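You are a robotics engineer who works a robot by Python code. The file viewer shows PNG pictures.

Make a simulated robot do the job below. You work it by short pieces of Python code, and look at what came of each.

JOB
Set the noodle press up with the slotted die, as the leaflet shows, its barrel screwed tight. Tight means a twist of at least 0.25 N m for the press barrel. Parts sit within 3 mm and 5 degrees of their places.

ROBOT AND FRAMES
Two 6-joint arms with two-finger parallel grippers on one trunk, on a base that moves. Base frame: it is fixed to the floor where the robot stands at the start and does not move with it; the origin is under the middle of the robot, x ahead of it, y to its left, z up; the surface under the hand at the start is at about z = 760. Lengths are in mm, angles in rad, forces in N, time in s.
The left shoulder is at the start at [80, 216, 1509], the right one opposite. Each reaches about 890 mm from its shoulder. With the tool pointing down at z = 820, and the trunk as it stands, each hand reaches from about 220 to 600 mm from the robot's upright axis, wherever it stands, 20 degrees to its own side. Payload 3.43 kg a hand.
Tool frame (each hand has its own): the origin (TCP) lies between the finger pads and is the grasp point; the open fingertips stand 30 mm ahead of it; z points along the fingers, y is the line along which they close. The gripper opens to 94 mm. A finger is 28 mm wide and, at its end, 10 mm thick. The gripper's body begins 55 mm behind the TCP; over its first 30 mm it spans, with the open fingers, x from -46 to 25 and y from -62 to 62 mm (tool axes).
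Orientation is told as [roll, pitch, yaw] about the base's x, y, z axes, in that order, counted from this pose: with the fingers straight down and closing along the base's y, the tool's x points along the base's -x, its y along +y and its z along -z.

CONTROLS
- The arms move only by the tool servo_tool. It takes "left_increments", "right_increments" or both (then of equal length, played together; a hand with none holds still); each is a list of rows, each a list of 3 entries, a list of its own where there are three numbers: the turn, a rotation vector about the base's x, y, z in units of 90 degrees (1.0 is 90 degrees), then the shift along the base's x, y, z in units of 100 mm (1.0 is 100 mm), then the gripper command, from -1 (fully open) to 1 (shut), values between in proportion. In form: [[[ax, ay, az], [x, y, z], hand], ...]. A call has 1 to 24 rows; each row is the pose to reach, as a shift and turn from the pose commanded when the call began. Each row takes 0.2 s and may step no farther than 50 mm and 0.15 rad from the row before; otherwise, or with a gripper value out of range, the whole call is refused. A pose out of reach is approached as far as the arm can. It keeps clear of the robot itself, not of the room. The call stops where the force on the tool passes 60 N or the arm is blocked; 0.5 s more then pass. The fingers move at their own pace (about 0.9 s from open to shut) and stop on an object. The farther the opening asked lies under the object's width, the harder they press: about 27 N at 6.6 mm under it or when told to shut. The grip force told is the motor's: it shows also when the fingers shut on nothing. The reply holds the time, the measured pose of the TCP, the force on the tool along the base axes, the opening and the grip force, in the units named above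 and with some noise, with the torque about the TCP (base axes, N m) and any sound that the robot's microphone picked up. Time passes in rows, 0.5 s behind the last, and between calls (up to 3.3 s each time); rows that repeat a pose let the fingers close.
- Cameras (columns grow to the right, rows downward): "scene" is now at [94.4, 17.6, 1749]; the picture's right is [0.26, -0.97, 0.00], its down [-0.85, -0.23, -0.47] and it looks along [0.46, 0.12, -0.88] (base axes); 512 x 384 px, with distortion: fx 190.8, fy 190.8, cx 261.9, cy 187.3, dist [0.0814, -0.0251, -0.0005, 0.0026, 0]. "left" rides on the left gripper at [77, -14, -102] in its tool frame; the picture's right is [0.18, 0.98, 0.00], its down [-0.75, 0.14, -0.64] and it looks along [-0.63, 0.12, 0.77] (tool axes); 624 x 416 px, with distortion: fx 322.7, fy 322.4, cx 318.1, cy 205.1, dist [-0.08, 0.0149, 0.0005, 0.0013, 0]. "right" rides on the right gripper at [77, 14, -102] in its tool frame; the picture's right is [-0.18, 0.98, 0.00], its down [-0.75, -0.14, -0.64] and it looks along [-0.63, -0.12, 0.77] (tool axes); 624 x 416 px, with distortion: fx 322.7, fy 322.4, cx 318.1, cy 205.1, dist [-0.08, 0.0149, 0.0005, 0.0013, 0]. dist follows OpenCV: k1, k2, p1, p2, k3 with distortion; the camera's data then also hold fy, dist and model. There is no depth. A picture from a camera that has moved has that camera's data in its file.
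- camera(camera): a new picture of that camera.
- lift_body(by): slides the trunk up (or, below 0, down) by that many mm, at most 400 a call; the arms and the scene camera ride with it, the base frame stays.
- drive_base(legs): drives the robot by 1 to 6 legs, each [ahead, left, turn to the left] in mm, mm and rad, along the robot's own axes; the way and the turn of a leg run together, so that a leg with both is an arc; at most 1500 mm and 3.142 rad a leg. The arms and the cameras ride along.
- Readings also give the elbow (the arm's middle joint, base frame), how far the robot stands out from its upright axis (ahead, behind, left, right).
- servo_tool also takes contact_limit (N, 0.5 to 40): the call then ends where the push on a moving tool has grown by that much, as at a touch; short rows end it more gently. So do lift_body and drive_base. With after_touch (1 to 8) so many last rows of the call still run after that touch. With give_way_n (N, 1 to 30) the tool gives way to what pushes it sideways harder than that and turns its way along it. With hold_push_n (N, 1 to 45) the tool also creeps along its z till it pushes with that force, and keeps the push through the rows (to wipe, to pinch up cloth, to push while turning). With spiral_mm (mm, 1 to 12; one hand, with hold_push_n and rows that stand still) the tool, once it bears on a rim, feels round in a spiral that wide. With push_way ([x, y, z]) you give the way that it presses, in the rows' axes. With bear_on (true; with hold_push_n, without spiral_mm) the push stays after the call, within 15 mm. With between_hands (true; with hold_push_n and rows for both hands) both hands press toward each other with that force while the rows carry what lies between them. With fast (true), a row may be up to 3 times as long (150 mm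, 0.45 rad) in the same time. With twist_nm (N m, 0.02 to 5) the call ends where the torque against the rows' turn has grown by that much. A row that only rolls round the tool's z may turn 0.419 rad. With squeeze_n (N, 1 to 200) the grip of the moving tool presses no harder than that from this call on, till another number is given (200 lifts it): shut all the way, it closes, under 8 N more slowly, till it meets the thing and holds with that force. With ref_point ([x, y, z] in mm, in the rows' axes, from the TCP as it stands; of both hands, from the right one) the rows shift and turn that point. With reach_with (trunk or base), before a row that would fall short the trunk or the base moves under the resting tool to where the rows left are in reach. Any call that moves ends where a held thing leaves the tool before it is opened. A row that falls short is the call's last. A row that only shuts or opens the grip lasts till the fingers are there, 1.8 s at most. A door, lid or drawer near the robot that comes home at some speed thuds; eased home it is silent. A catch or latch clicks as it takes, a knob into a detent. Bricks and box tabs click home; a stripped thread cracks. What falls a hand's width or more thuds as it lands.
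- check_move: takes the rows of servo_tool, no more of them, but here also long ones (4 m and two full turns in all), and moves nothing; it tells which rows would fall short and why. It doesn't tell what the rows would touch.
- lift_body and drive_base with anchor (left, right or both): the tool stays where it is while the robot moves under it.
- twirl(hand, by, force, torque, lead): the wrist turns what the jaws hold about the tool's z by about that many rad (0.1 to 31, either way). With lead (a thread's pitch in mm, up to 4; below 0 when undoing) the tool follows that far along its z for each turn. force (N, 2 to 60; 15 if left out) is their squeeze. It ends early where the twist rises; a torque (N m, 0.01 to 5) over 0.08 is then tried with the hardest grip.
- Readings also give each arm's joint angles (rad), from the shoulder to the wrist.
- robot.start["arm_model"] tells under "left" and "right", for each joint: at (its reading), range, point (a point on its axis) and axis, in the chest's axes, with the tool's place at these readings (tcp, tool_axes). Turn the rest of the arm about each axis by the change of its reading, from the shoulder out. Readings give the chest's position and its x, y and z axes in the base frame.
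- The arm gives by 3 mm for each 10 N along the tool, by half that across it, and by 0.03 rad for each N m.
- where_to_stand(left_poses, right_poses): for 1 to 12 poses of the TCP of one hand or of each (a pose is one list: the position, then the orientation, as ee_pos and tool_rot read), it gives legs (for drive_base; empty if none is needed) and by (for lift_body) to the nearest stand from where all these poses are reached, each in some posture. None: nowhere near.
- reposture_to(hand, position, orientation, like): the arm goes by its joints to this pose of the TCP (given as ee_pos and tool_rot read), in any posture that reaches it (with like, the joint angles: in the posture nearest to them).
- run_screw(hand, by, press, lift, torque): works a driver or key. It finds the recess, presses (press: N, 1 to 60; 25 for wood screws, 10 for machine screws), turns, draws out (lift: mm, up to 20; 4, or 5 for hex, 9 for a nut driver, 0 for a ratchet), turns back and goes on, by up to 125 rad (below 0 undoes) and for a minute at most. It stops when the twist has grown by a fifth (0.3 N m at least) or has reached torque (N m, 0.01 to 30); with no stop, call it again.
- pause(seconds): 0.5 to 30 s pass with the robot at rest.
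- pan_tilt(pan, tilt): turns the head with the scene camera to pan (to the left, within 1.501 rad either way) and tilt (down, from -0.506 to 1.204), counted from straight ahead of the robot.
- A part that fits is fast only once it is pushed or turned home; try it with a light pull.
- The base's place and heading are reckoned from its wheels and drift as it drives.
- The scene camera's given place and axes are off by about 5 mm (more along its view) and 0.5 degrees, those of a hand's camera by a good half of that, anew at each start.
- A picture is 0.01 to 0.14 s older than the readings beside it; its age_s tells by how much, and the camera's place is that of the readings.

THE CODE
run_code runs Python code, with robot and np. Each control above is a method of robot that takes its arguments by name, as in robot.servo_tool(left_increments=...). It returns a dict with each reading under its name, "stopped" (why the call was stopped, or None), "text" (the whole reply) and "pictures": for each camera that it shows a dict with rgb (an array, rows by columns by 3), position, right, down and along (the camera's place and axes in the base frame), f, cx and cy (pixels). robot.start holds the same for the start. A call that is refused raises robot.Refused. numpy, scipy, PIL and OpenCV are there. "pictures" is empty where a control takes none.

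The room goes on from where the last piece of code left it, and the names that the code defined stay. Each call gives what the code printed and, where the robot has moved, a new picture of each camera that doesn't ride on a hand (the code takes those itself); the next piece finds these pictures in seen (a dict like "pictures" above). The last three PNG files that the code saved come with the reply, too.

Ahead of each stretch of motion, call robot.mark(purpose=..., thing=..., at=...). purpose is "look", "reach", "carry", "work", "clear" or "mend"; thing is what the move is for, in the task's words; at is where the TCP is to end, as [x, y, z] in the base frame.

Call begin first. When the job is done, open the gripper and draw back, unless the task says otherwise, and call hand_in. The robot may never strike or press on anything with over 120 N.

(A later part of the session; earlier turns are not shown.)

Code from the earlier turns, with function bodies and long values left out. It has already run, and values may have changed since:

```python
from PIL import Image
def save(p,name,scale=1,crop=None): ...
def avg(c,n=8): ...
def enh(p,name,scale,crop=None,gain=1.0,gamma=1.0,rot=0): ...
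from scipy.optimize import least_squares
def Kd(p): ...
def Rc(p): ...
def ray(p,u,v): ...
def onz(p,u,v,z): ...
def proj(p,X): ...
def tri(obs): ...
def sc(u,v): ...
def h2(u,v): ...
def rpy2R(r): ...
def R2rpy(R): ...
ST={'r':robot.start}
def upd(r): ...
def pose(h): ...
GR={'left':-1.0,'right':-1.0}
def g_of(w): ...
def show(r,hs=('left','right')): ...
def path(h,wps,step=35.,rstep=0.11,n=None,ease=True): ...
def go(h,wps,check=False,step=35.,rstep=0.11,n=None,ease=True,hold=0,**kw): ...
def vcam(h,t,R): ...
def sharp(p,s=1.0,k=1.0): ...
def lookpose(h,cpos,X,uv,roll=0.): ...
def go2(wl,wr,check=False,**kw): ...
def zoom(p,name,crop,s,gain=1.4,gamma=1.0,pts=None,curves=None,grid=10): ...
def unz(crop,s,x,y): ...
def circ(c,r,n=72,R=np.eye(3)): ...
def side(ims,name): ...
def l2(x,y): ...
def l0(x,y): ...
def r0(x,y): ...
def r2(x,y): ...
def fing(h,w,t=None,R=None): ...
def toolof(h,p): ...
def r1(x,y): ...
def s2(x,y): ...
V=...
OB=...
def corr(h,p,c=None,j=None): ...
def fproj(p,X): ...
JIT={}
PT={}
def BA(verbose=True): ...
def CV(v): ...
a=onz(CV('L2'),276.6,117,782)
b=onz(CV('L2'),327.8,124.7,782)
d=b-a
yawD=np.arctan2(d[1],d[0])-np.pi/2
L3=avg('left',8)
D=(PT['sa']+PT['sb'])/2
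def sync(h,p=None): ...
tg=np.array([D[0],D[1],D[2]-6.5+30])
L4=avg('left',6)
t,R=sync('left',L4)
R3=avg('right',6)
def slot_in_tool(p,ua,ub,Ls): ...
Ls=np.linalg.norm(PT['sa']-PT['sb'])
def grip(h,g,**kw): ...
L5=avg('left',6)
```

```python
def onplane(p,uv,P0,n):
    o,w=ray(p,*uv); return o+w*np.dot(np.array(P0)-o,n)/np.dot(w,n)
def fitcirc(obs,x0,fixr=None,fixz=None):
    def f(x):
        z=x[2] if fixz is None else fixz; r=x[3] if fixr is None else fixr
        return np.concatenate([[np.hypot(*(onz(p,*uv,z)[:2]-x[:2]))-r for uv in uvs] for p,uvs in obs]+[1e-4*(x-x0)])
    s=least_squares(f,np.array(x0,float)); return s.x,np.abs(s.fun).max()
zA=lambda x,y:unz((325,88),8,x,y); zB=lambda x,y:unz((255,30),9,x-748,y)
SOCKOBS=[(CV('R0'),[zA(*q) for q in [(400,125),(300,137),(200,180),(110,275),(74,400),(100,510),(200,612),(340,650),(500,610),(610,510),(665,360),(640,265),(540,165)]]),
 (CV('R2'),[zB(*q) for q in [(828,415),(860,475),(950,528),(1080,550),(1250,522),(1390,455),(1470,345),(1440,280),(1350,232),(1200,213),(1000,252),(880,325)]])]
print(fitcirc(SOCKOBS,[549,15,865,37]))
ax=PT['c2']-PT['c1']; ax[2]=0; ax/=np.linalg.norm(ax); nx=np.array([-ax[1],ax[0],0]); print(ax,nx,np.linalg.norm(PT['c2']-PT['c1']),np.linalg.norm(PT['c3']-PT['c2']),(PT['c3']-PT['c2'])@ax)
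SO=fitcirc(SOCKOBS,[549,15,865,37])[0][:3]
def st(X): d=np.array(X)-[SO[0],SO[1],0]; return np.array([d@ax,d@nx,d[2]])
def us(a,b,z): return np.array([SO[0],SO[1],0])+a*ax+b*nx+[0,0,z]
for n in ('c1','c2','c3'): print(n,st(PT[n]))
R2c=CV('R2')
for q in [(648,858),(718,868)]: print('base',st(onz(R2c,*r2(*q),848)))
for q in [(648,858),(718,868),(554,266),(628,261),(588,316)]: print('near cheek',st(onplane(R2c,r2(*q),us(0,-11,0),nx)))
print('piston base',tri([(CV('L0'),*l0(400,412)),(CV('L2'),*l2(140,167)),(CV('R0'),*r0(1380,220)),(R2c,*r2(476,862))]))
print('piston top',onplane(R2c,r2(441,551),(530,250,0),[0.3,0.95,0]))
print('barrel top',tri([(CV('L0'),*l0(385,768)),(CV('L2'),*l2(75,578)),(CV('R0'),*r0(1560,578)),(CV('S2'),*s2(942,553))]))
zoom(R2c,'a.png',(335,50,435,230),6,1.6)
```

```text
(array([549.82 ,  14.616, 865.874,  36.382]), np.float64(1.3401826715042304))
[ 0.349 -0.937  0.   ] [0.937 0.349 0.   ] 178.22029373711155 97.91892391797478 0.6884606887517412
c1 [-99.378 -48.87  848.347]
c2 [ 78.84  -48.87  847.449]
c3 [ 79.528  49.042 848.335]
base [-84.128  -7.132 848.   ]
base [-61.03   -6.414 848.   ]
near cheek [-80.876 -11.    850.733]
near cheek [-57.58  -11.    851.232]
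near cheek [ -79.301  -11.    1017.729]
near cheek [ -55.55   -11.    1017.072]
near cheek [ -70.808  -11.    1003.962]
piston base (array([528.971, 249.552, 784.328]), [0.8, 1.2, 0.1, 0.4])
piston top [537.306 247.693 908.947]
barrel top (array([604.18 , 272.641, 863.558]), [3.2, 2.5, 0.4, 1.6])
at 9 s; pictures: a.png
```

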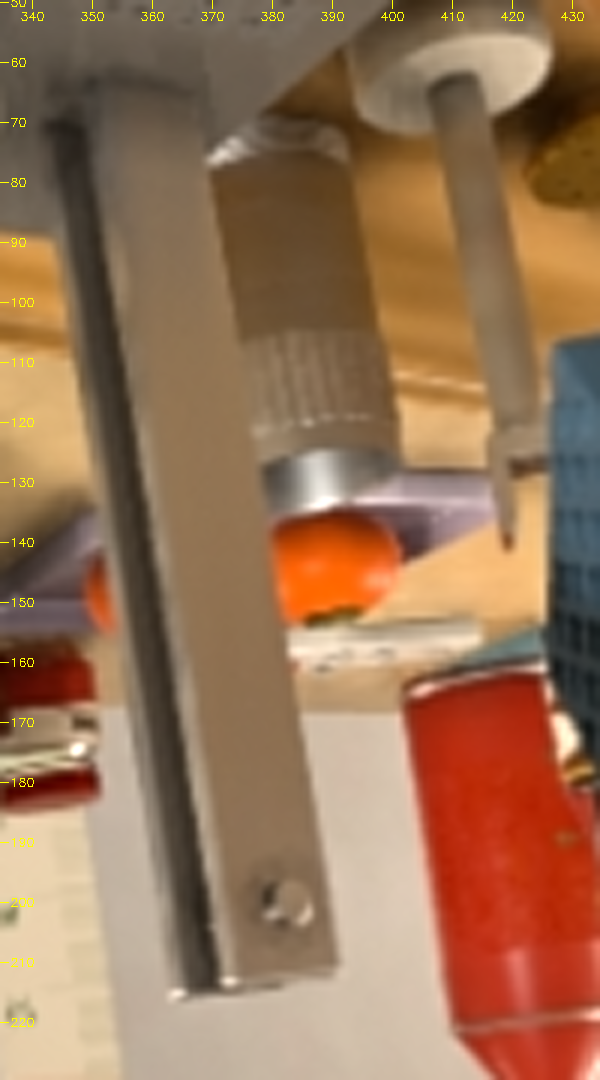

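```python
yawS=np.arctan2(-ax[1],-ax[0]); print(yawS)
RS=rpy2R((0,0,yawS))
wps=[((501,416,850),rpy2R((0,0,yawD)),1),((535,335,965),rpy2R((0,0,0.6)),1),((590,200,1005),rpy2R((0,0,1.2)),1),(us(-62,88,1010),rpy2R((0,0,1.6)),1),(us(-4,42,1005),rpy2R((0,0,1.87)),1),(us(2,0,975),RS,1)]
r=go('left',wps,check=True,step=40,rstep=0.12)
if 'every row' in r['text']:
    robot.mark(purpose='carry',thing='slotted die',at=us(0,0,897).tolist())
    go('left',wps,step=40,rstep=0.12)
    L6=avg('left',8); R6=avg('right',8)
    zoom(corr('left',L6),'a.png',(170,20,460,280),4.5,1.6,curves=[circ(SO,36.4),circ(SO,30.3)])
    enh(R6,'r.png',4,(130,0,530,280),1.4,rot=180)
```

```text
1.9269634273034613
18 every row is in reach
t 13.4 stopped None
left [551.1  12.  974.9] [-0.007 -0.003  1.919] F [ 1.  -0.1 -1. ] T [0.01 0.   0.01] w 56.7 g 18.6 q [-0.412  0.457  0.     1.166 -0.007 -1.623  2.332]
at 13 s; pictures: scene, a.png, r.png
```

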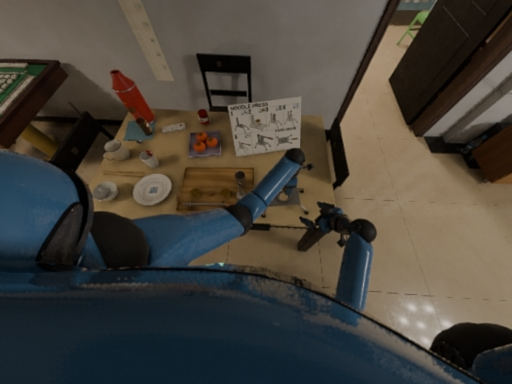

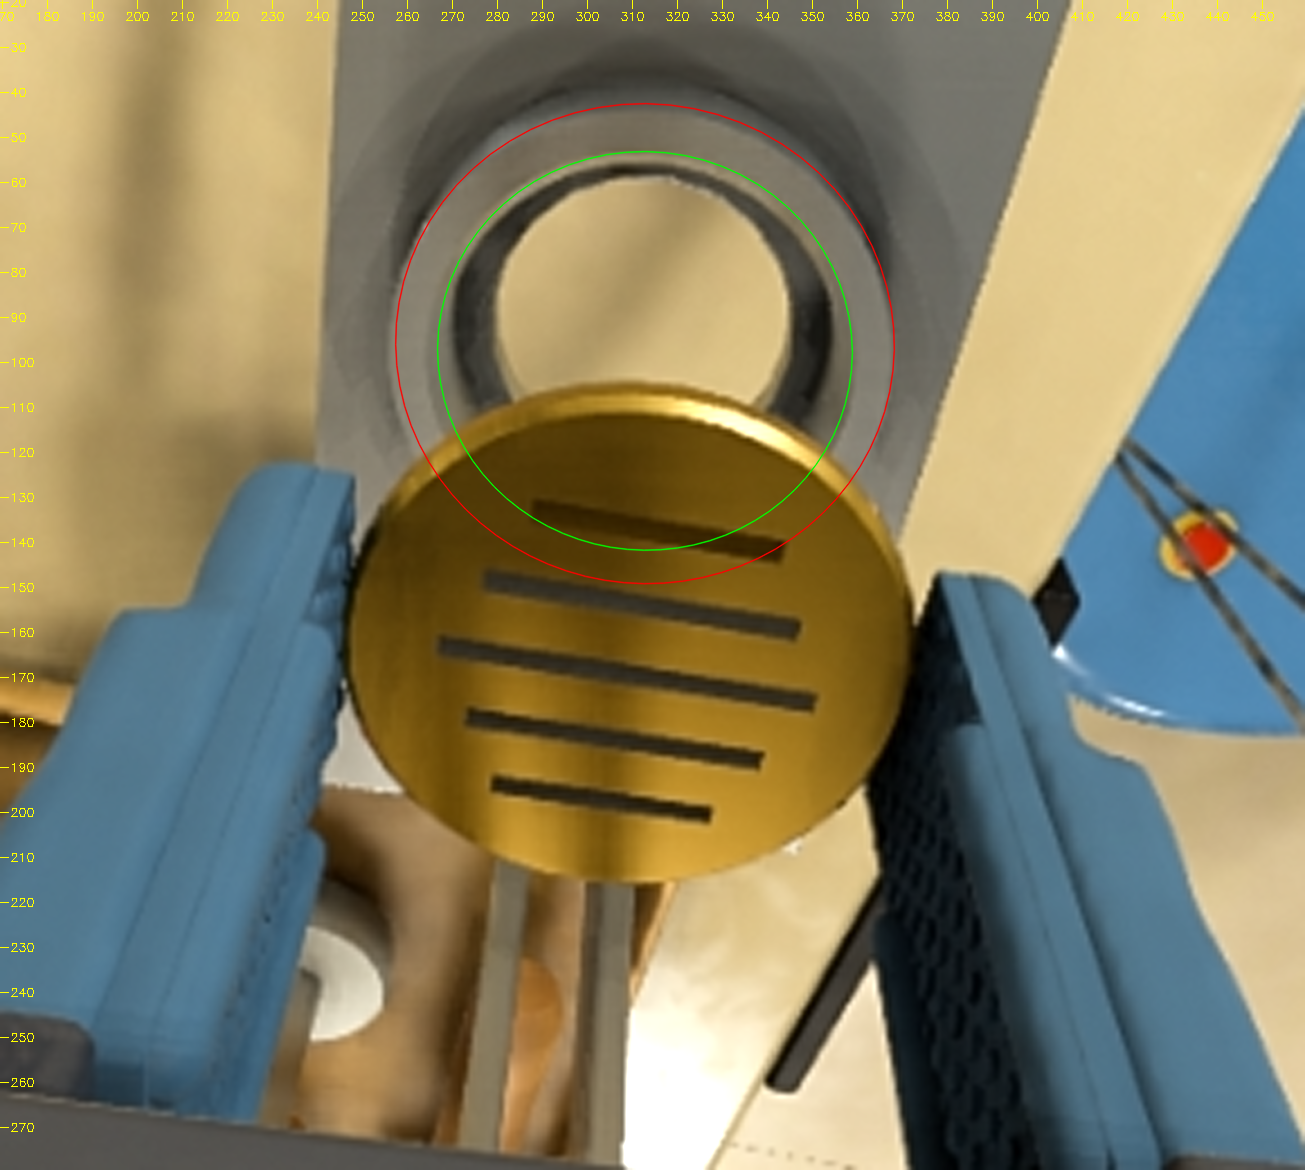

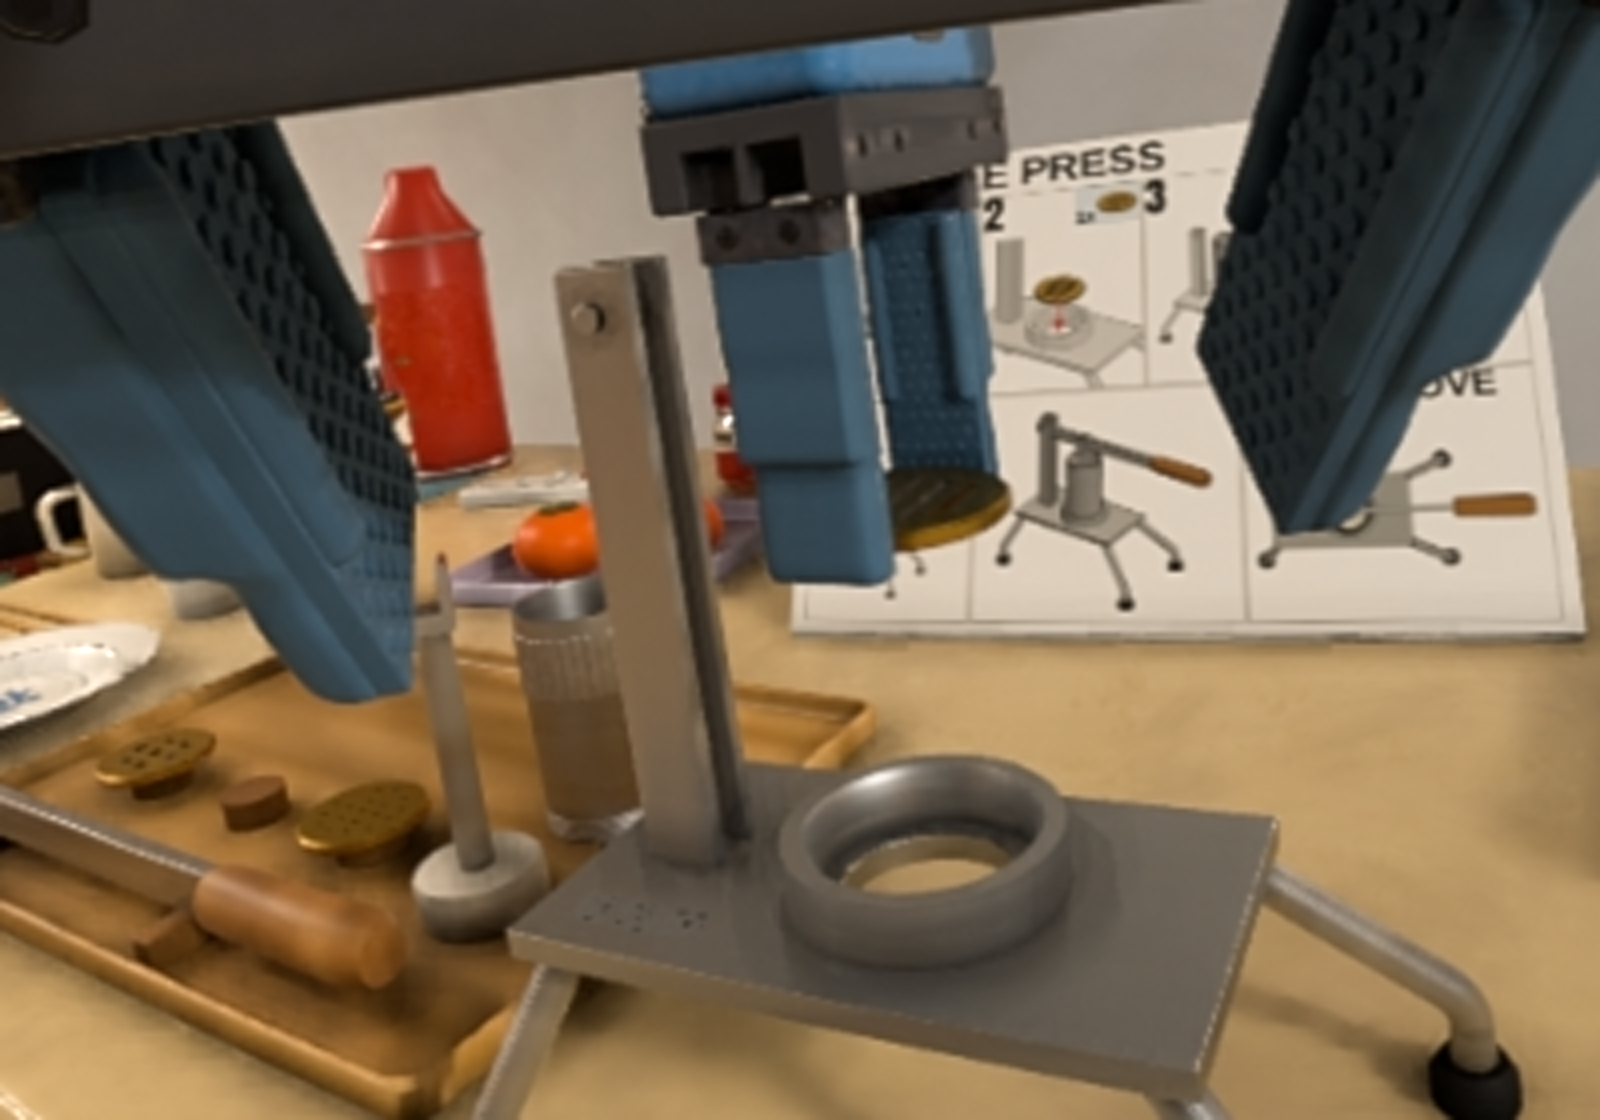

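```python
L6c=corr('left',L6); z6=lambda x,y:unz((170,20),4.5,x,y)
print('bottom of bore',fitcirc([(L6c,[z6(*q) for q in [(453,315),(462,375),(470,400),(833,320),(826,375),(812,410)]])],[549,15,849,29],fixz=849))
print('hole',fitcirc([(L6c,[z6(*q) for q in [(495,320),(505,385),(530,225),(640,176),(750,225),(791,320),(780,385)]])],[549,15,849,29],fixz=849))
print('near rim',st(onz(L6c,*z6(643,163),866)),st(onz(L6c,*z6(643,163),862)))
dT=slot_in_tool(L5,(267.2,162.7),(350.8,175.6),Ls); print('die in tool',dT)
t,R=pose('left'); t2,R2_=toolof('left',L6); print(t,t2)
ST['r']['left_ee_pos']=(t+t2)/2
tg=np.array([SO[0],SO[1],930])-RS@np.array([dT[0],dT[1],0])
go('left',[(tg,RS,1)],n=4,contact_limit=6)
L7=avg('left',8); R7=avg('right',8)
t,R=toolof('left',L7); print(t,R2rpy(R))
zoom(corr('left',L7),'a.png',(200,20,420,240),5.5,1.6,curves=[circ(SO,36.4),circ(SO,30.3)])
box=[t+np.array([[-46,y,-55],[-46,y,-130]])@R.T for y in(-48,0,48)]
a=zoom(corr('right',R7,None,JIT['R2']),None,(230,20,430,280),4.5,1.5,curves=box+[np.array([us(-56,-11,848),us(-56,-11,1017),us(-56,11,1017),us(-56,11,848)])],grid=0); Image.fromarray(a[::-1,::-1]).save('r.png')
```

```text
bottom of bore (array([549.156,  16.609, 849.   ,  29.673]), np.float64(0.15556054678206266))
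hole (array([549.719,  15.937, 849.   ,  23.39 ]), np.float64(0.42908430784072493))
near rim [ 28.319   5.114 866.   ] [ 27.273   4.992 862.   ]
die in tool [ 0.174  0.226 23.453]
[551.1  12.  974.9] [551.405  12.692 974.142]
t 15.7 stopped None
left [549.4  13.8 931.4] [-0.002  0.002  1.928] F [-0.2  0.3 -0.8] T [ 0.02  0.03 -0.02] w 56.7 g 18.4 q [-0.405  0.466  0.     1.014  0.    -1.477  2.335]
[549.462  15.135 930.365] [-0.001  0.003  1.93 ]
at 16 s; pictures: scene, a.png, r.png
```

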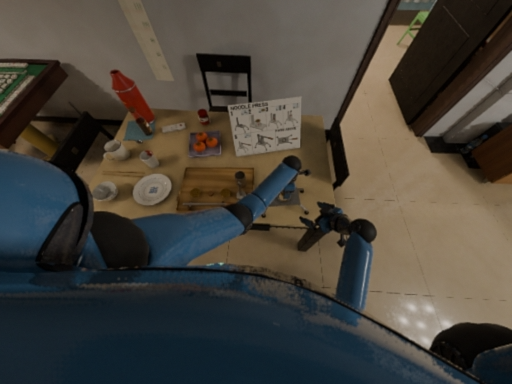

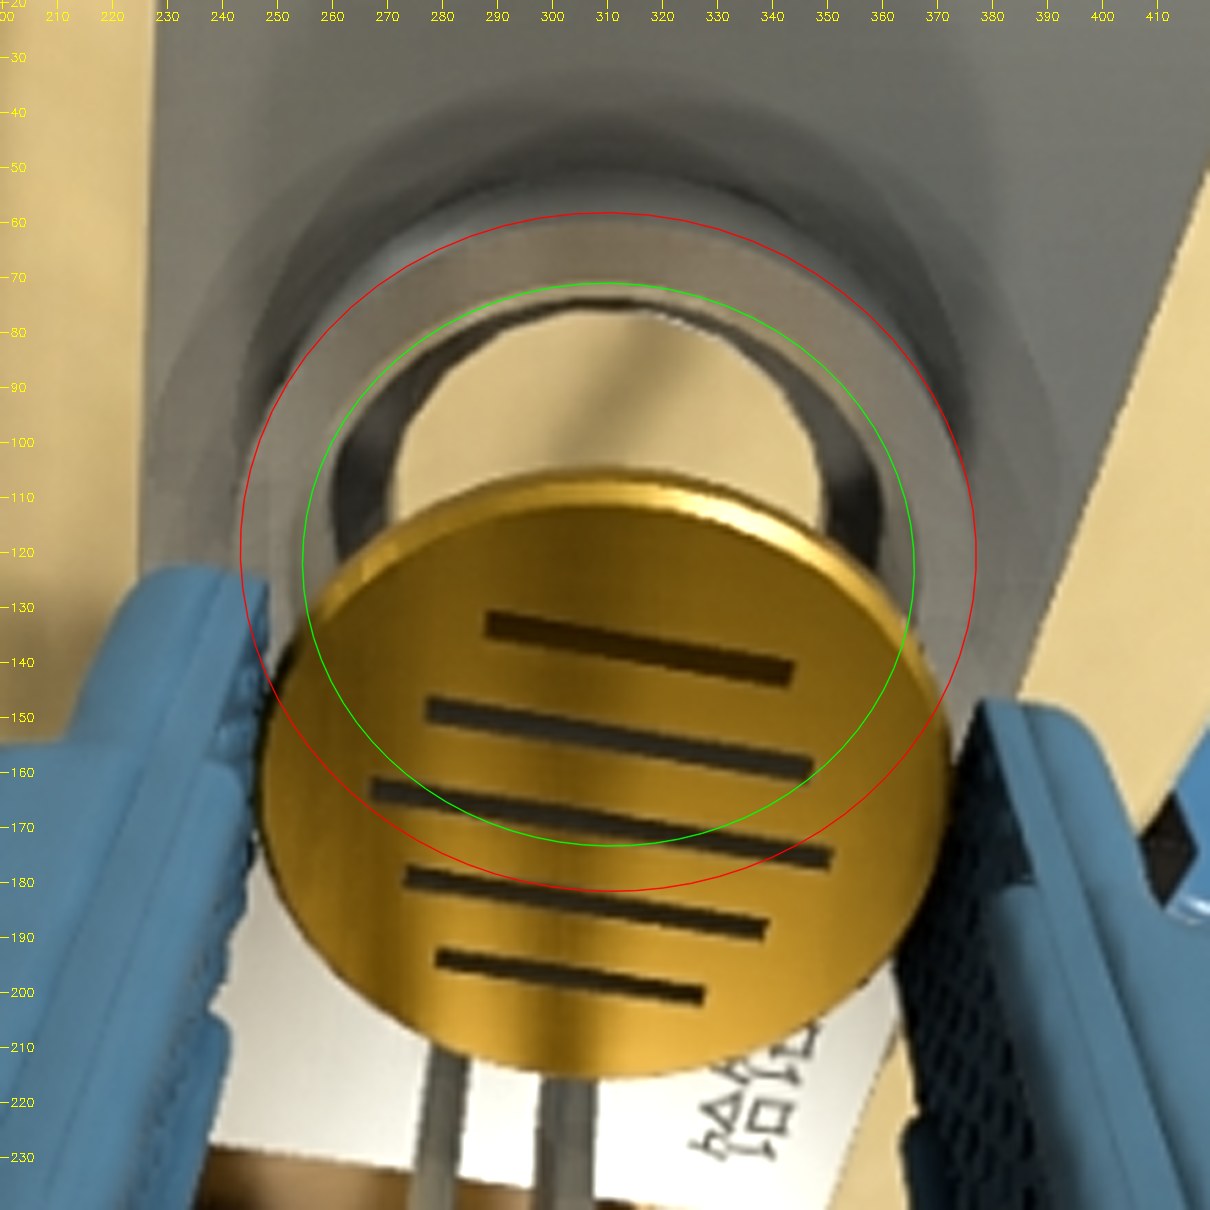

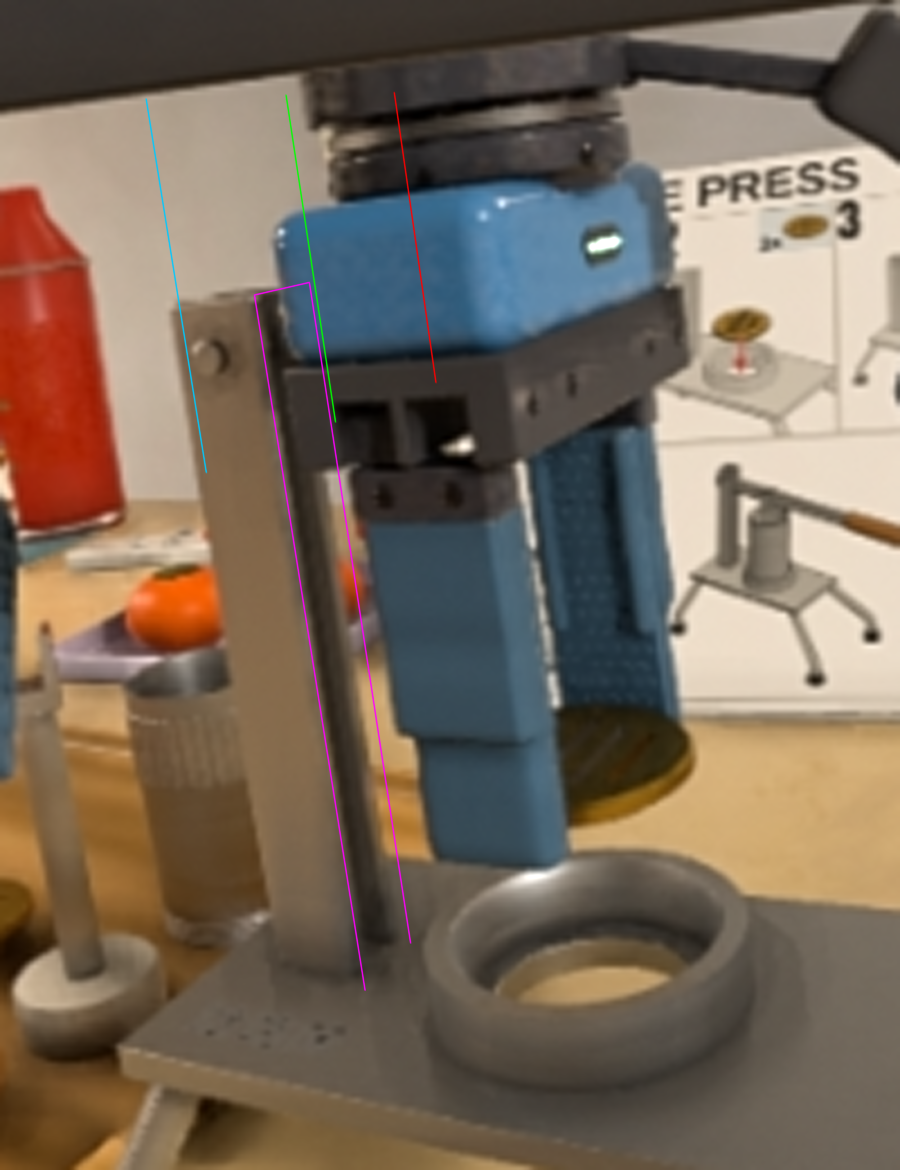

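```python
from scipy.ndimage import map_coordinates, gaussian_filter
def edgepts(p,c,r,angs,pol,w=3.0,sig=0.7,R=np.eye(3)):
    """edge points near a projected circle; pol>0: brighter outward"""
    g=gaussian_filter(p.get('rgbf',p['rgb']).astype(float).mean(2),sig); out=[]
    for a in angs:
        d=R@np.array([np.cos(a),np.sin(a),0]); q=proj(p,[np.array(c)+r*d,np.array(c)+(r+1)*d,np.array(c)+r*(R@np.array([np.cos(a+.01),np.sin(a+.01),0]))])
        tn=q[2]-q[0]; n=np.array([-tn[1],tn[0]]); n/=np.linalg.norm(n)
        if n@(q[1]-q[0])<0: n=-n
        s=np.arange(-w,w+.01,0.1); P_=q[0]+s[:,None]*n
        v=map_coordinates(g,[P_[:,1],P_[:,0]],order=3); dv=np.gradient(v); dv=np.abs(dv) if pol==0 else dv*pol
        k=np.argmax(dv)
        if 0<k<len(s)-1: out.append(P_[k])
    return np.array(out)
a0=np.arctan2(ax[1],ax[0])
def sockfit(p,span=1.45,zl=849,zt=866):
    c=np.array([SO[0],SO[1],zl]); A=a0+np.linspace(-span,span,40)
    e1=edgepts(p,c,23.4,A,-1); f1=fitcirc([(p,e1)],[*SO[:2],zl,23.4],fixz=zl)
    A2=a0+np.r_[np.linspace(-span-.1,-1.0,10),np.linspace(1.0,span+.1,10)]
    e2=edgepts(p,c,29.6,A2,1); f2=fitcirc([(p,e2)],[*SO[:2],zl,29.6],fixz=zl)
    e3=edgepts(p,[SO[0],SO[1],zt],36.4,A,-1); f3=fitcirc([(p,e3)],[*SO[:2],zt,36.4],fixz=zt)
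    print(f1,f2,f3,sep='\n'); return e1,e2,e3,f1[0],f2[0],f3[0]
L7c=corr('left',L7)
print('L6');o6=sockfit(L6c); print('L7'); o7=sockfit(L7c)
t,R=toolof('left',L7); print('die centre now',t+R@dT)
side([zoom(L6c,None,(245,30,385,130),5.5,1.6,pts=np.vstack(o6[:3])),zoom(L7c,None,(235,40,385,140),5.5,1.6,pts=np.vstack(o7[:3]))],'a.png')
```

```text
L6
(array([550.081,  15.176, 849.   ,  22.921]), np.float64(0.2605216979975964))
(array([549.318,  16.35 , 849.   ,  29.409]), np.float64(2.0483285017006487))
(array([550.11 ,  15.793, 866.   ,  36.853]), np.float64(1.2882806020213522))
L7
(array([549.89 ,  15.142, 849.   ,  23.129]), np.float64(0.30395875095927494))
(array([549.712,  15.266, 849.   ,  29.259]), np.float64(0.9823116526872333))
(array([549.941,  15.556, 866.   ,  36.923]), np.float64(1.287703662562663))
die centre now [549.347  14.831 906.912]
at 16 s; pictures: a.png
```

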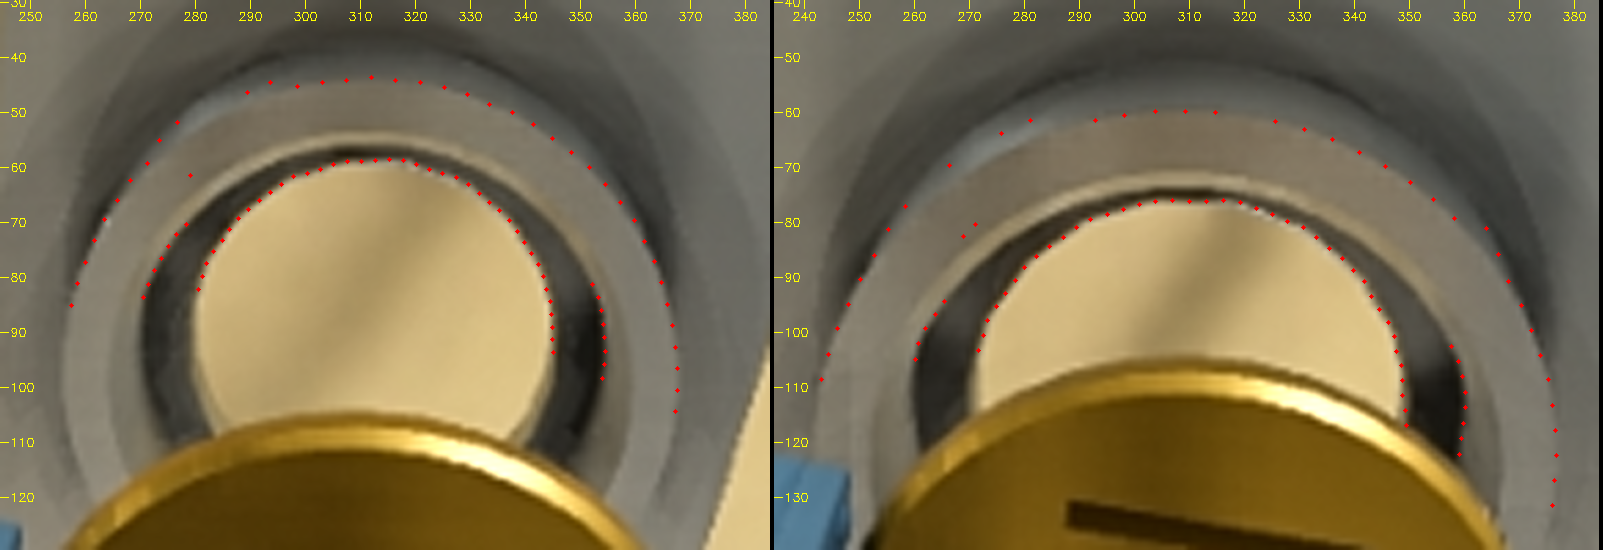

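```python
SO[:2]=[549.9,15.3]
def rel(h,ds,g=None,rv=None,**kw):
    g=GR[h] if g is None else g
    ds=np.atleast_2d(np.array(ds,float)); gs=np.broadcast_to(g,len(ds))
    rv=np.zeros((len(ds),3)) if rv is None else np.atleast_2d(np.array(rv,float))
    rows=[[(a/(np.pi/2)).tolist(),(d/100).tolist(),float(gg)] for a,d,gg in zip(rv,ds,gs)]
    r=upd(robot.servo_tool(**{h+'_increments':rows},**kw)); GR[h]=float(gs[-1]); show(r,(h,)); return r
rel('left',[[.55,.45,-12],[.55,.45,-24],[.55,.45,-33]],contact_limit=4)
L8=avg('left',8); R8=avg('right',8); L8c=corr('left',L8)
t,R=toolof('left',L8); print(t,R2rpy(R),'die',t+R@dT)
dc=t+R@dT
zoom(L8c,'a.png',(200,50,420,240),6,1.6,curves=[circ(SO,36.6),circ([dc[0],dc[1],866],36.6),circ([dc[0],dc[1],866],30.8)])
a=zoom(corr('right',R8,None,JIT['R2']),None,(245,30,355,130),10,1.7,curves=[circ(SO,36.6),circ(dc,28.5)],grid=0); Image.fromarray(a[::-1,::-1]).save('r.png')
```

```text
t 17.5 stopped None
left [550.4  14.8 898.6] [-0.004  0.002  1.928] F [ 0.8  0.8 -2. ] T [ 0.    0.01 -0.03] w 56.7 g 18.0 q [-0.403  0.508  0.     0.84   0.    -1.342  2.332]
[552.369  16.351 897.299] [-0.003  0.002  1.931] die [552.295  16.084 873.846]
at 18 s; pictures: scene, a.png, r.png
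```

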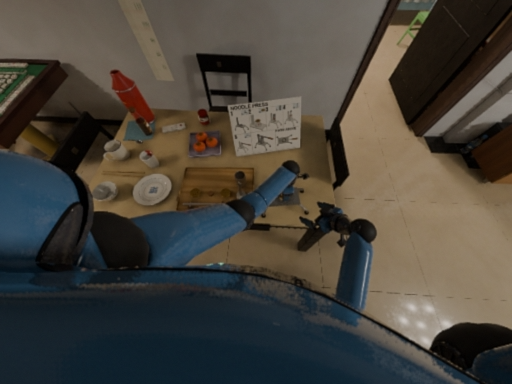

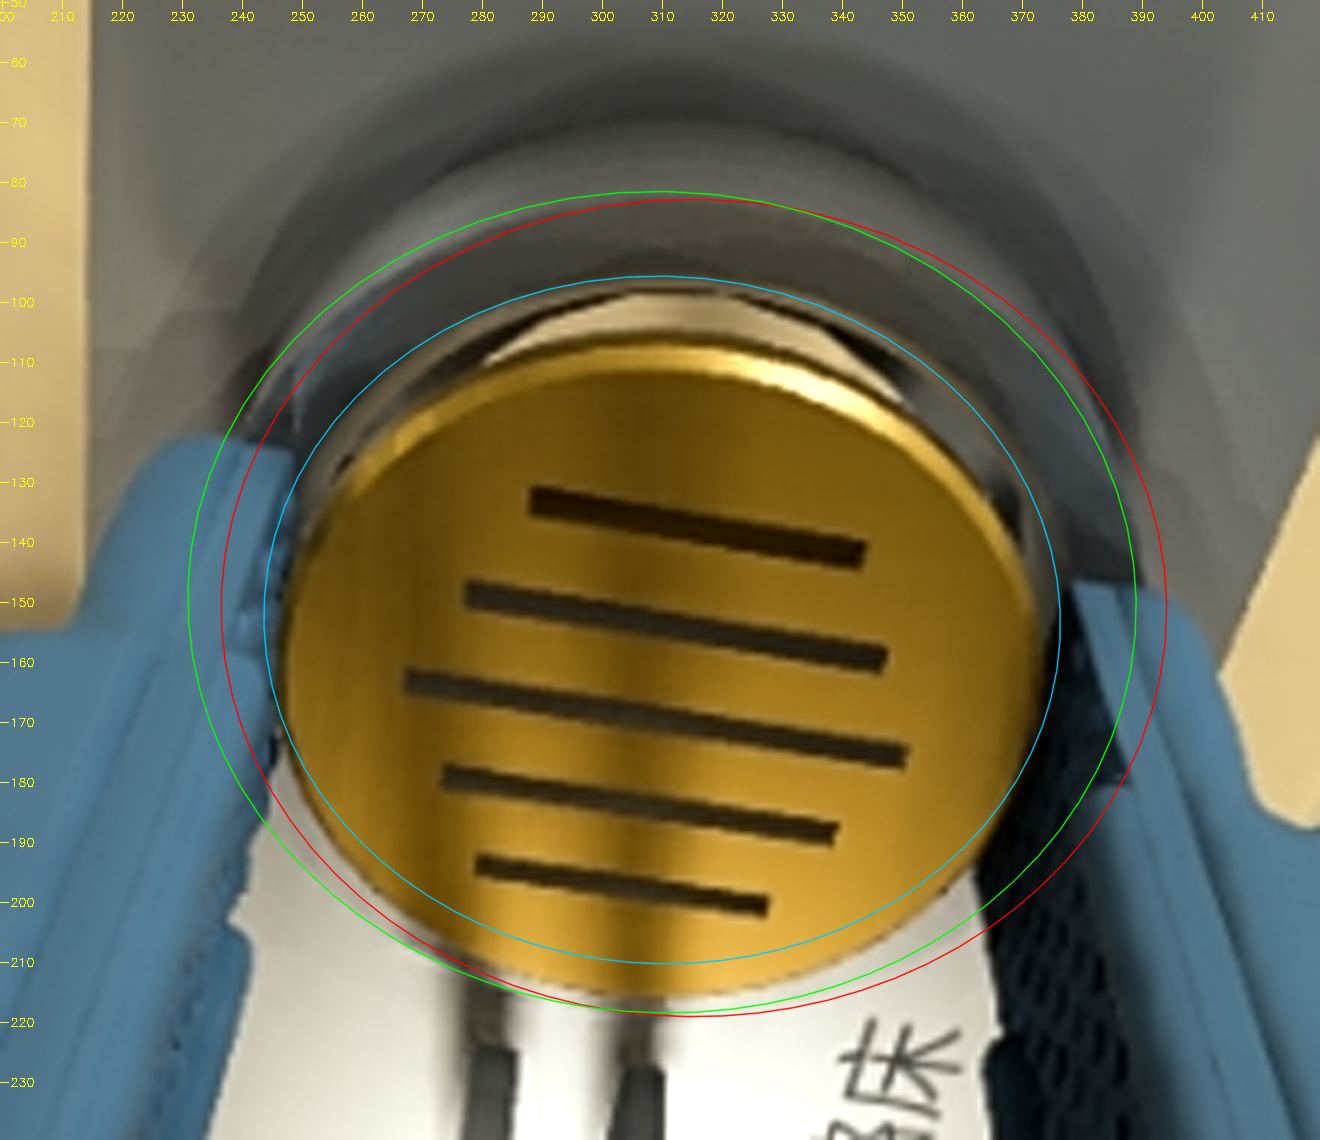

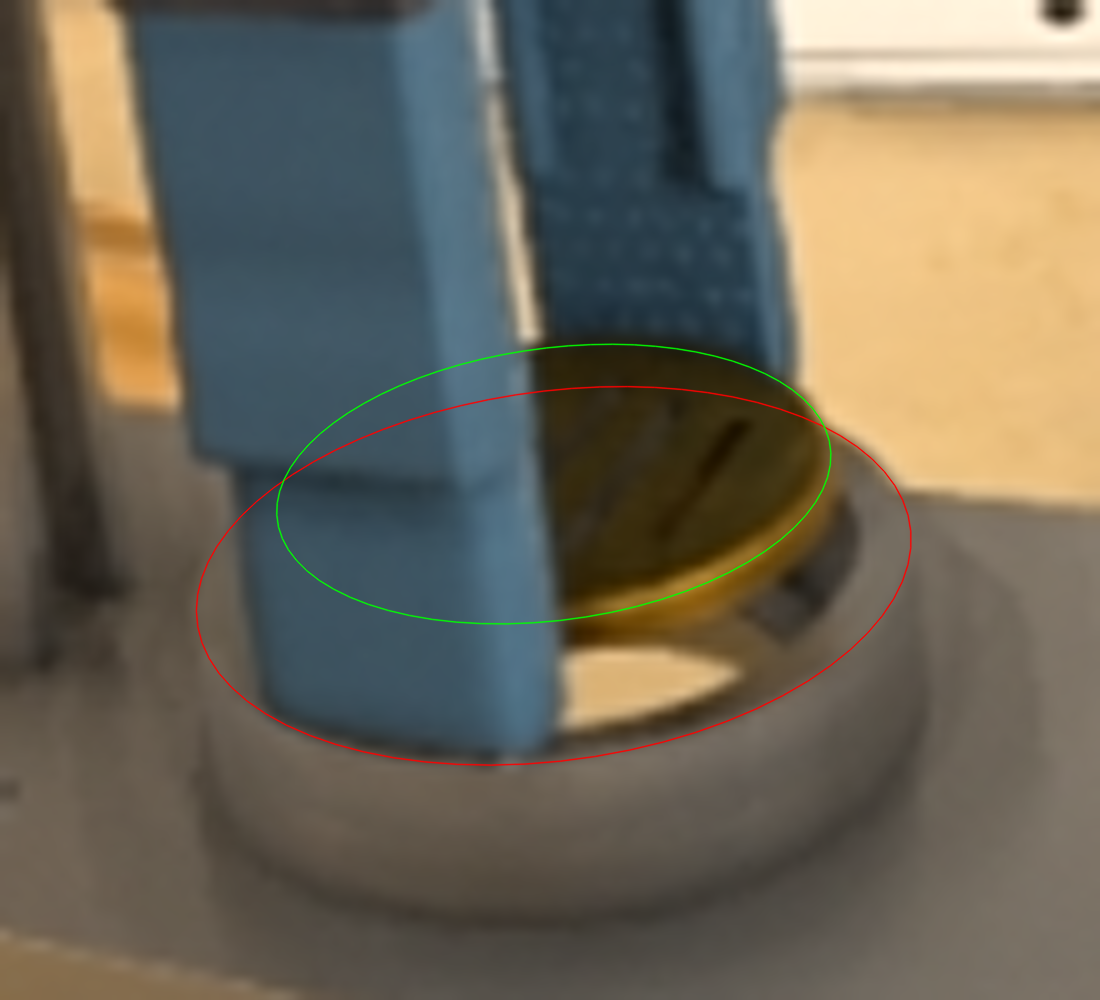

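```python
def rimfit(p,c0,r,z,span=0.9,pol=1,w=2.5):
    e=edgepts(p,[c0[0],c0[1],z],r,a0+np.linspace(-span,span,30),pol,w); return e,fitcirc([(p,e)],[c0[0],c0[1],z,r],fixz=z,fixr=r)
for p,c in ((L6c,SO),(L7c,SO),(L8c,dc)):
    e,f=rimfit(p,c,29.3,863.5); print('rim',f)
e2=edgepts(L8c,[dc[0],dc[1],848],36.9,a0+np.linspace(-1,1,30),-1,3); print('outer base',fitcirc([(L8c,e2)],[*dc[:2],848,36.9],fixz=848,fixr=36.9))
e3=edgepts(L7c,[SO[0],SO[1],848],36.9,a0+np.linspace(-1,1,30),-1,3); print('outer base L7',fitcirc([(L7c,e3)],[*dc[:2],848,36.9],fixz=848,fixr=36.9))
print(dc)
zoom(L8c,'a.png',(225,60,400,170),8,2.2,pts=np.vstack([e,e2]))
```

```text
rim (array([549.759,  15.883, 863.5  ,  29.3  ]), np.float64(0.08586338253970638))
rim (array([549.712,  15.635, 863.5  ,  29.3  ]), np.float64(0.1131019812941858))
rim (array([551.51 ,  16.106, 863.5  ,  29.3  ]), np.float64(0.5957881547670318))
outer base (array([551.189,  16.774, 848.   ,  36.9  ]), np.float64(0.776374162139227))
outer base L7 (array([549.518,  16.284, 848.   ,  36.9  ]), np.float64(0.3306758144162174))
[552.295  16.084 873.846]
at 18 s; pictures: a.png
```

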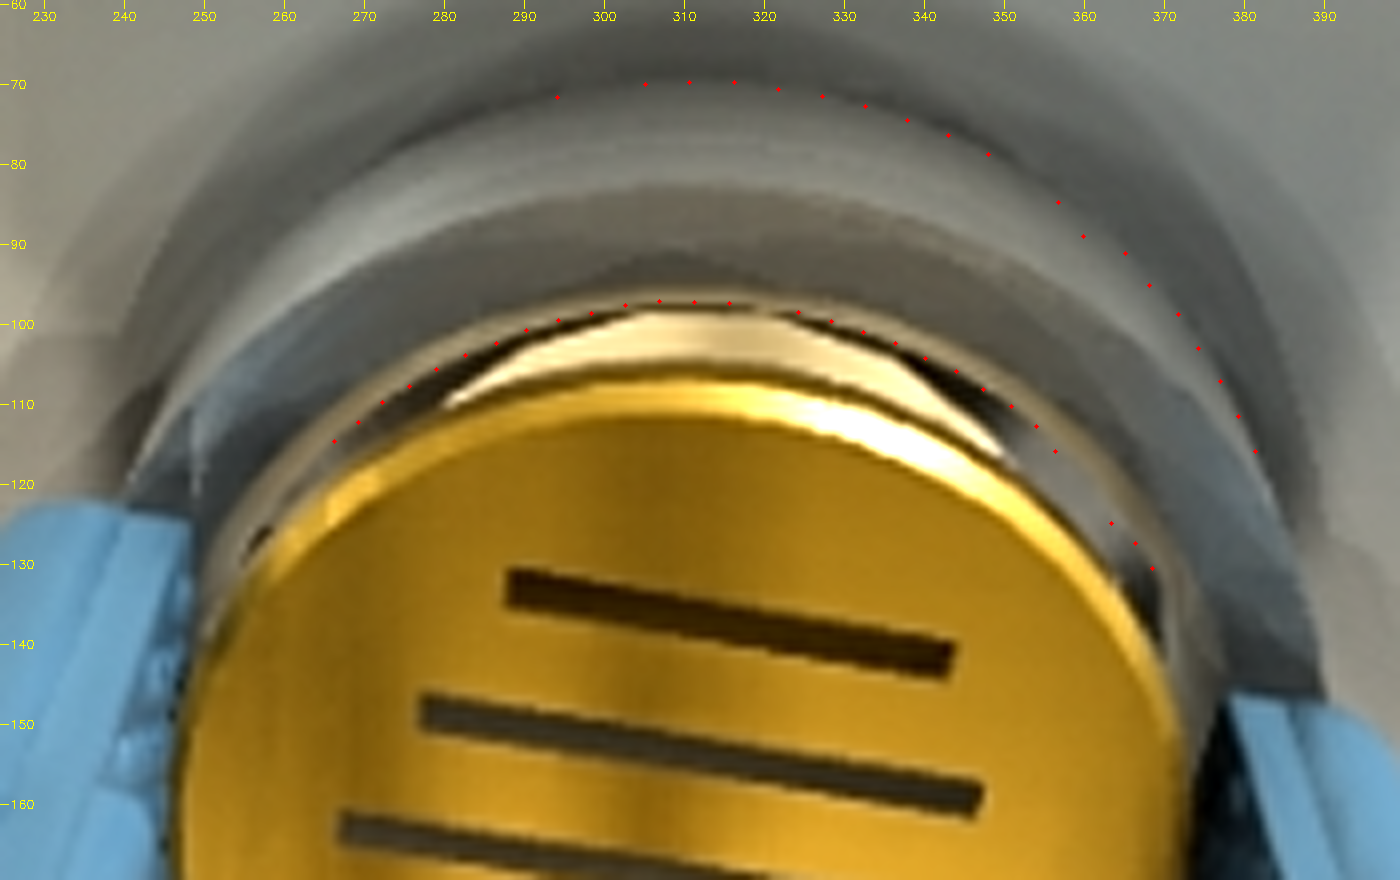

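```python
rel('left',[[-.6,-.3,-1.6]],contact_limit=3)
robot.mark(purpose='clear',thing='slotted die',at=us(0,0,897).tolist())
r=grip('left',-0.45); print(r['text'][-300:])
L9=avg('left',8); R9=avg('right',8); L9c=corr('left',L9)
zoom(L9c,'a.png',(200,50,420,240),6,1.6)
a=zoom(corr('right',R9,None,JIT['R2']),None,(245,30,355,130),10,1.7,grid=0); Image.fromarray(a[::-1,::-1]).save('r.png')
```

```text
t 17.9 stopped None
left [549.6  14.4 897.4] [-0.002  0.002  1.928] F [-0.7  0.2  1.3] T [ 0.01  0.07 -0.01] w 56.7 g 18.0 q [-0.405  0.51   0.     0.834  0.    -1.34   2.334]
t 18.9 stopped None
left [548.9  13.4 897.4] [0.    0.002 1.928] F [ 0.4 -0.2  3.4] T [ 0.03  0.09 -0.03] w 68.1 g 0.1 q [-0.405  0.511  0.     0.831  0.    -1.34   2.332]
 turn about the tool's z of: [5.236, -0.524]
trunk travel left (down, up): [-840.0, 0.0]
robot x, y, heading: [-3.8, 1.2, 0.002]
stands out: [613.0, 332.0, 307.0, 305.0]
chest position: [1.3, -0.3, 1507.6]
chest axes: [[1.0, 0.0, 0.0], [0.0, 1.0, 0.0], [0.0, 0.0, 1.0]]
head pan, tilt: [0.265, 1.077]
at 19 s; pictures: scene, a.png, r.png
```

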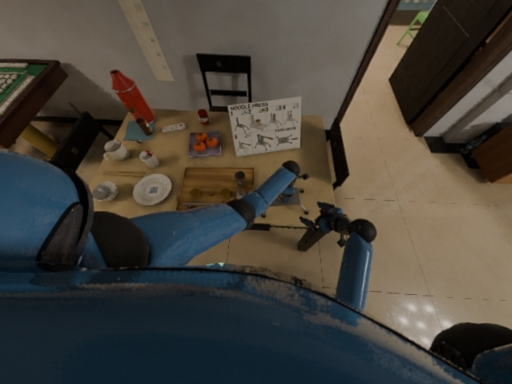

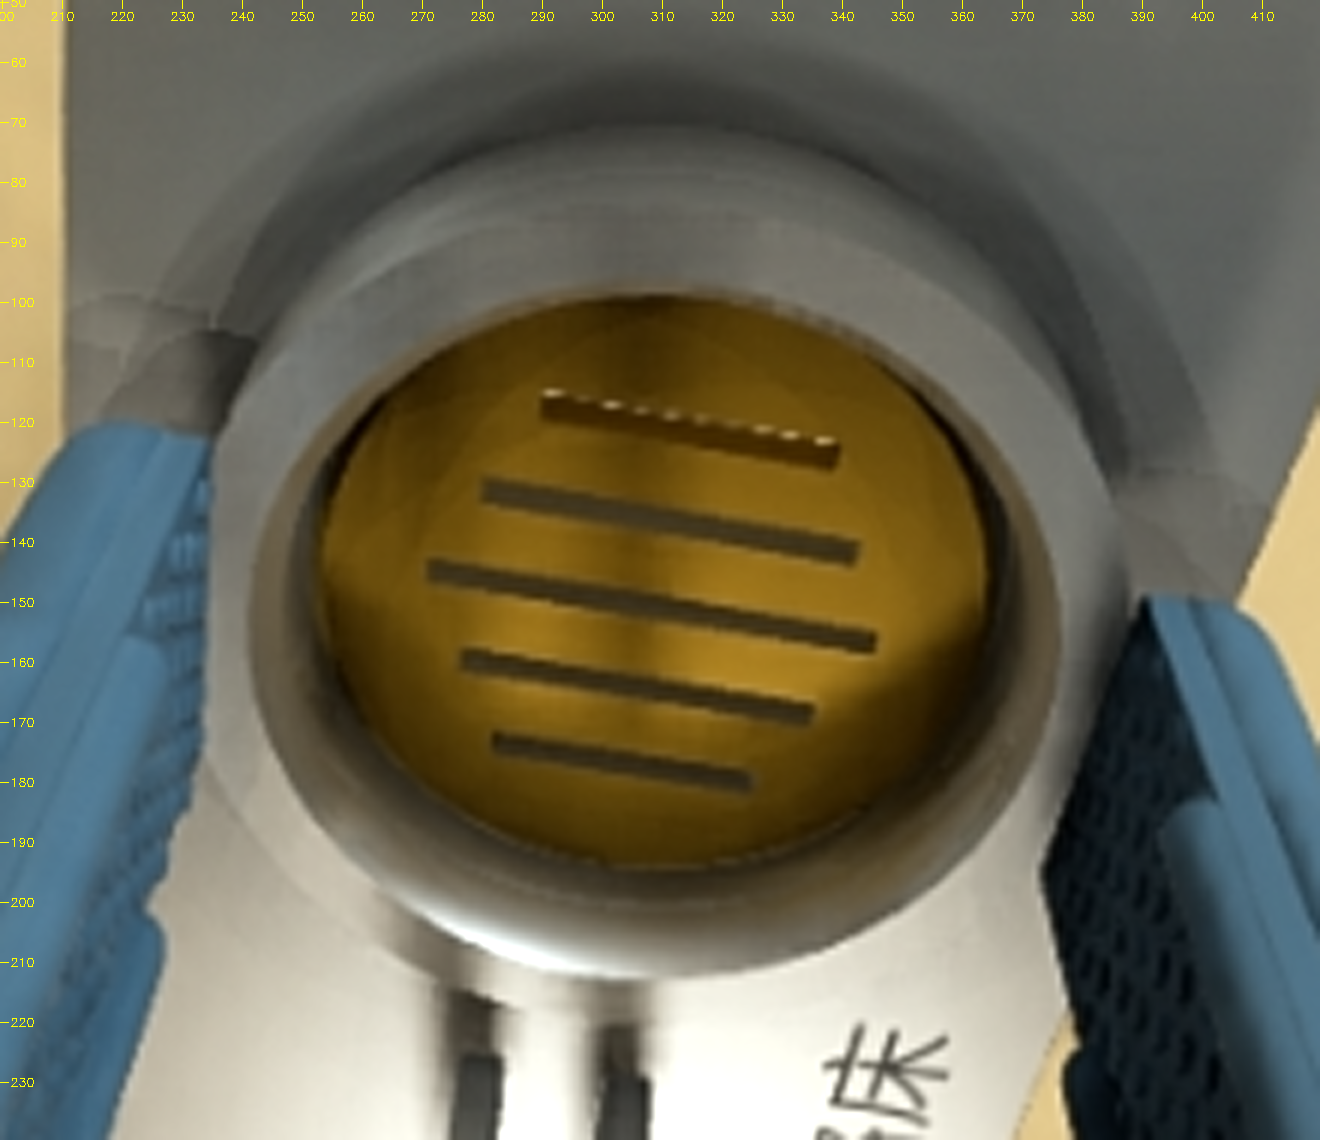

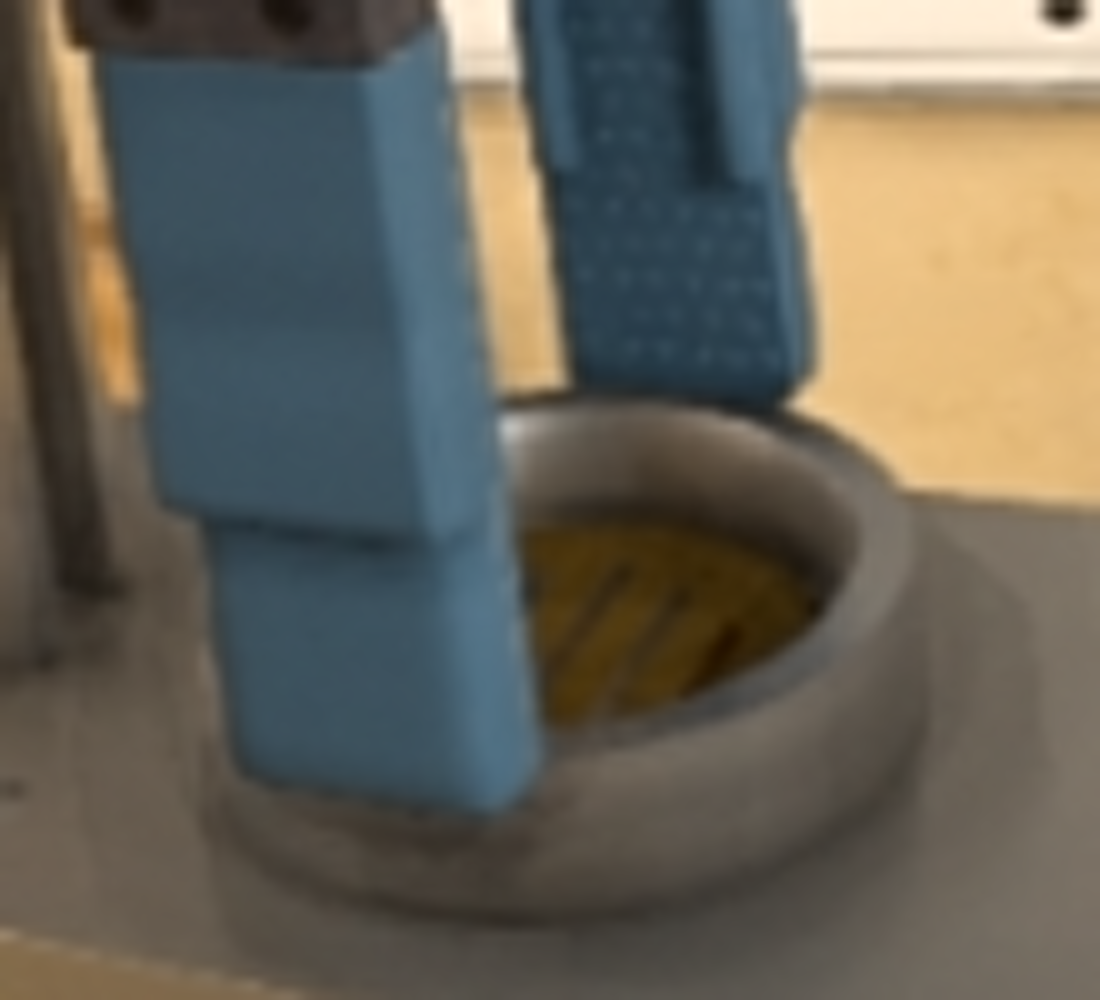

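```python
print(r['text'])
print('die in tool',slot_in_tool(L9,(270.8,144.5),(345.5,156.7),Ls))
B=np.array([604.2,272.6,863.6])
cs=lambda B,r,zb:[circ(B,r),circ([B[0],B[1],zb],r)]
side([zoom(CV('L0'),None,(65,125,165,215),7,2,curves=cs(B,28.5,764)),zoom(CV('L2'),None,(0,110,150,275),5,2,curves=cs(B,28.5,764))],'a.png')
side([zoom(CV('R0'),None,(525,75,624,180),7,2,curves=cs(B,28.5,764)),zoom(CV('R2'),None,(360,60,420,145),9,2,curves=cs(B,28.5,764))],'b.png')
```

```text
t: 18.9
left_ee_pos: [548.9, 13.4, 897.4]
left_tool_rot: [0.0, 0.002, 1.928]
left_contact_force: [0.4, -0.2, 3.4]
left_mean force: [0.94, 0.37, 2.0]
left_ft_torque: [0.03, 0.09, -0.03]
left_width: 68.1
left_grip_force: 0.1
left_joint angles: [-0.405, 0.511, 0.0, 0.831, 0.0, -1.34, 2.332]
left_elbow: [268.2, 132.8, 1209.9]
right_ee_pos: [422.6, -120.5, 1019.8]
right_tool_rot: [-0.001, -0.764, 0.951]
right_contact_force: [0.1, -0.9, -0.5]
right_mean force: [-0.11, -0.06, -0.03]
right_ft_torque: [0.0, 0.01, 0.02]
right_width: 94.2
right_grip_force: 0.0
right_joint angles: [0.08, -0.264, 0.0, 2.009, 0.654, -1.34, -1.049]
right_elbow: [21.3, -211.5, 1149.4]
left joints allow a turn about the tool's z of: [5.236, -0.524]
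trunk travel left (down, up): [-840.0, 0.0]
robot x, y, heading: [-3.8, 1.2, 0.002]
stands out: [613.0, 332.0, 307.0, 305.0]
chest position: [1.3, -0.3, 1507.6]
chest axes: [[1.0, 0.0, 0.0], [0.0, 1.0, 0.0], [0.0, 0.0, 1.0]]
head pan, tilt: [0.265, 1.077]
die in tool [-2.157 -0.164 43.657]
at 19 s; pictures: a.png, b.png
```

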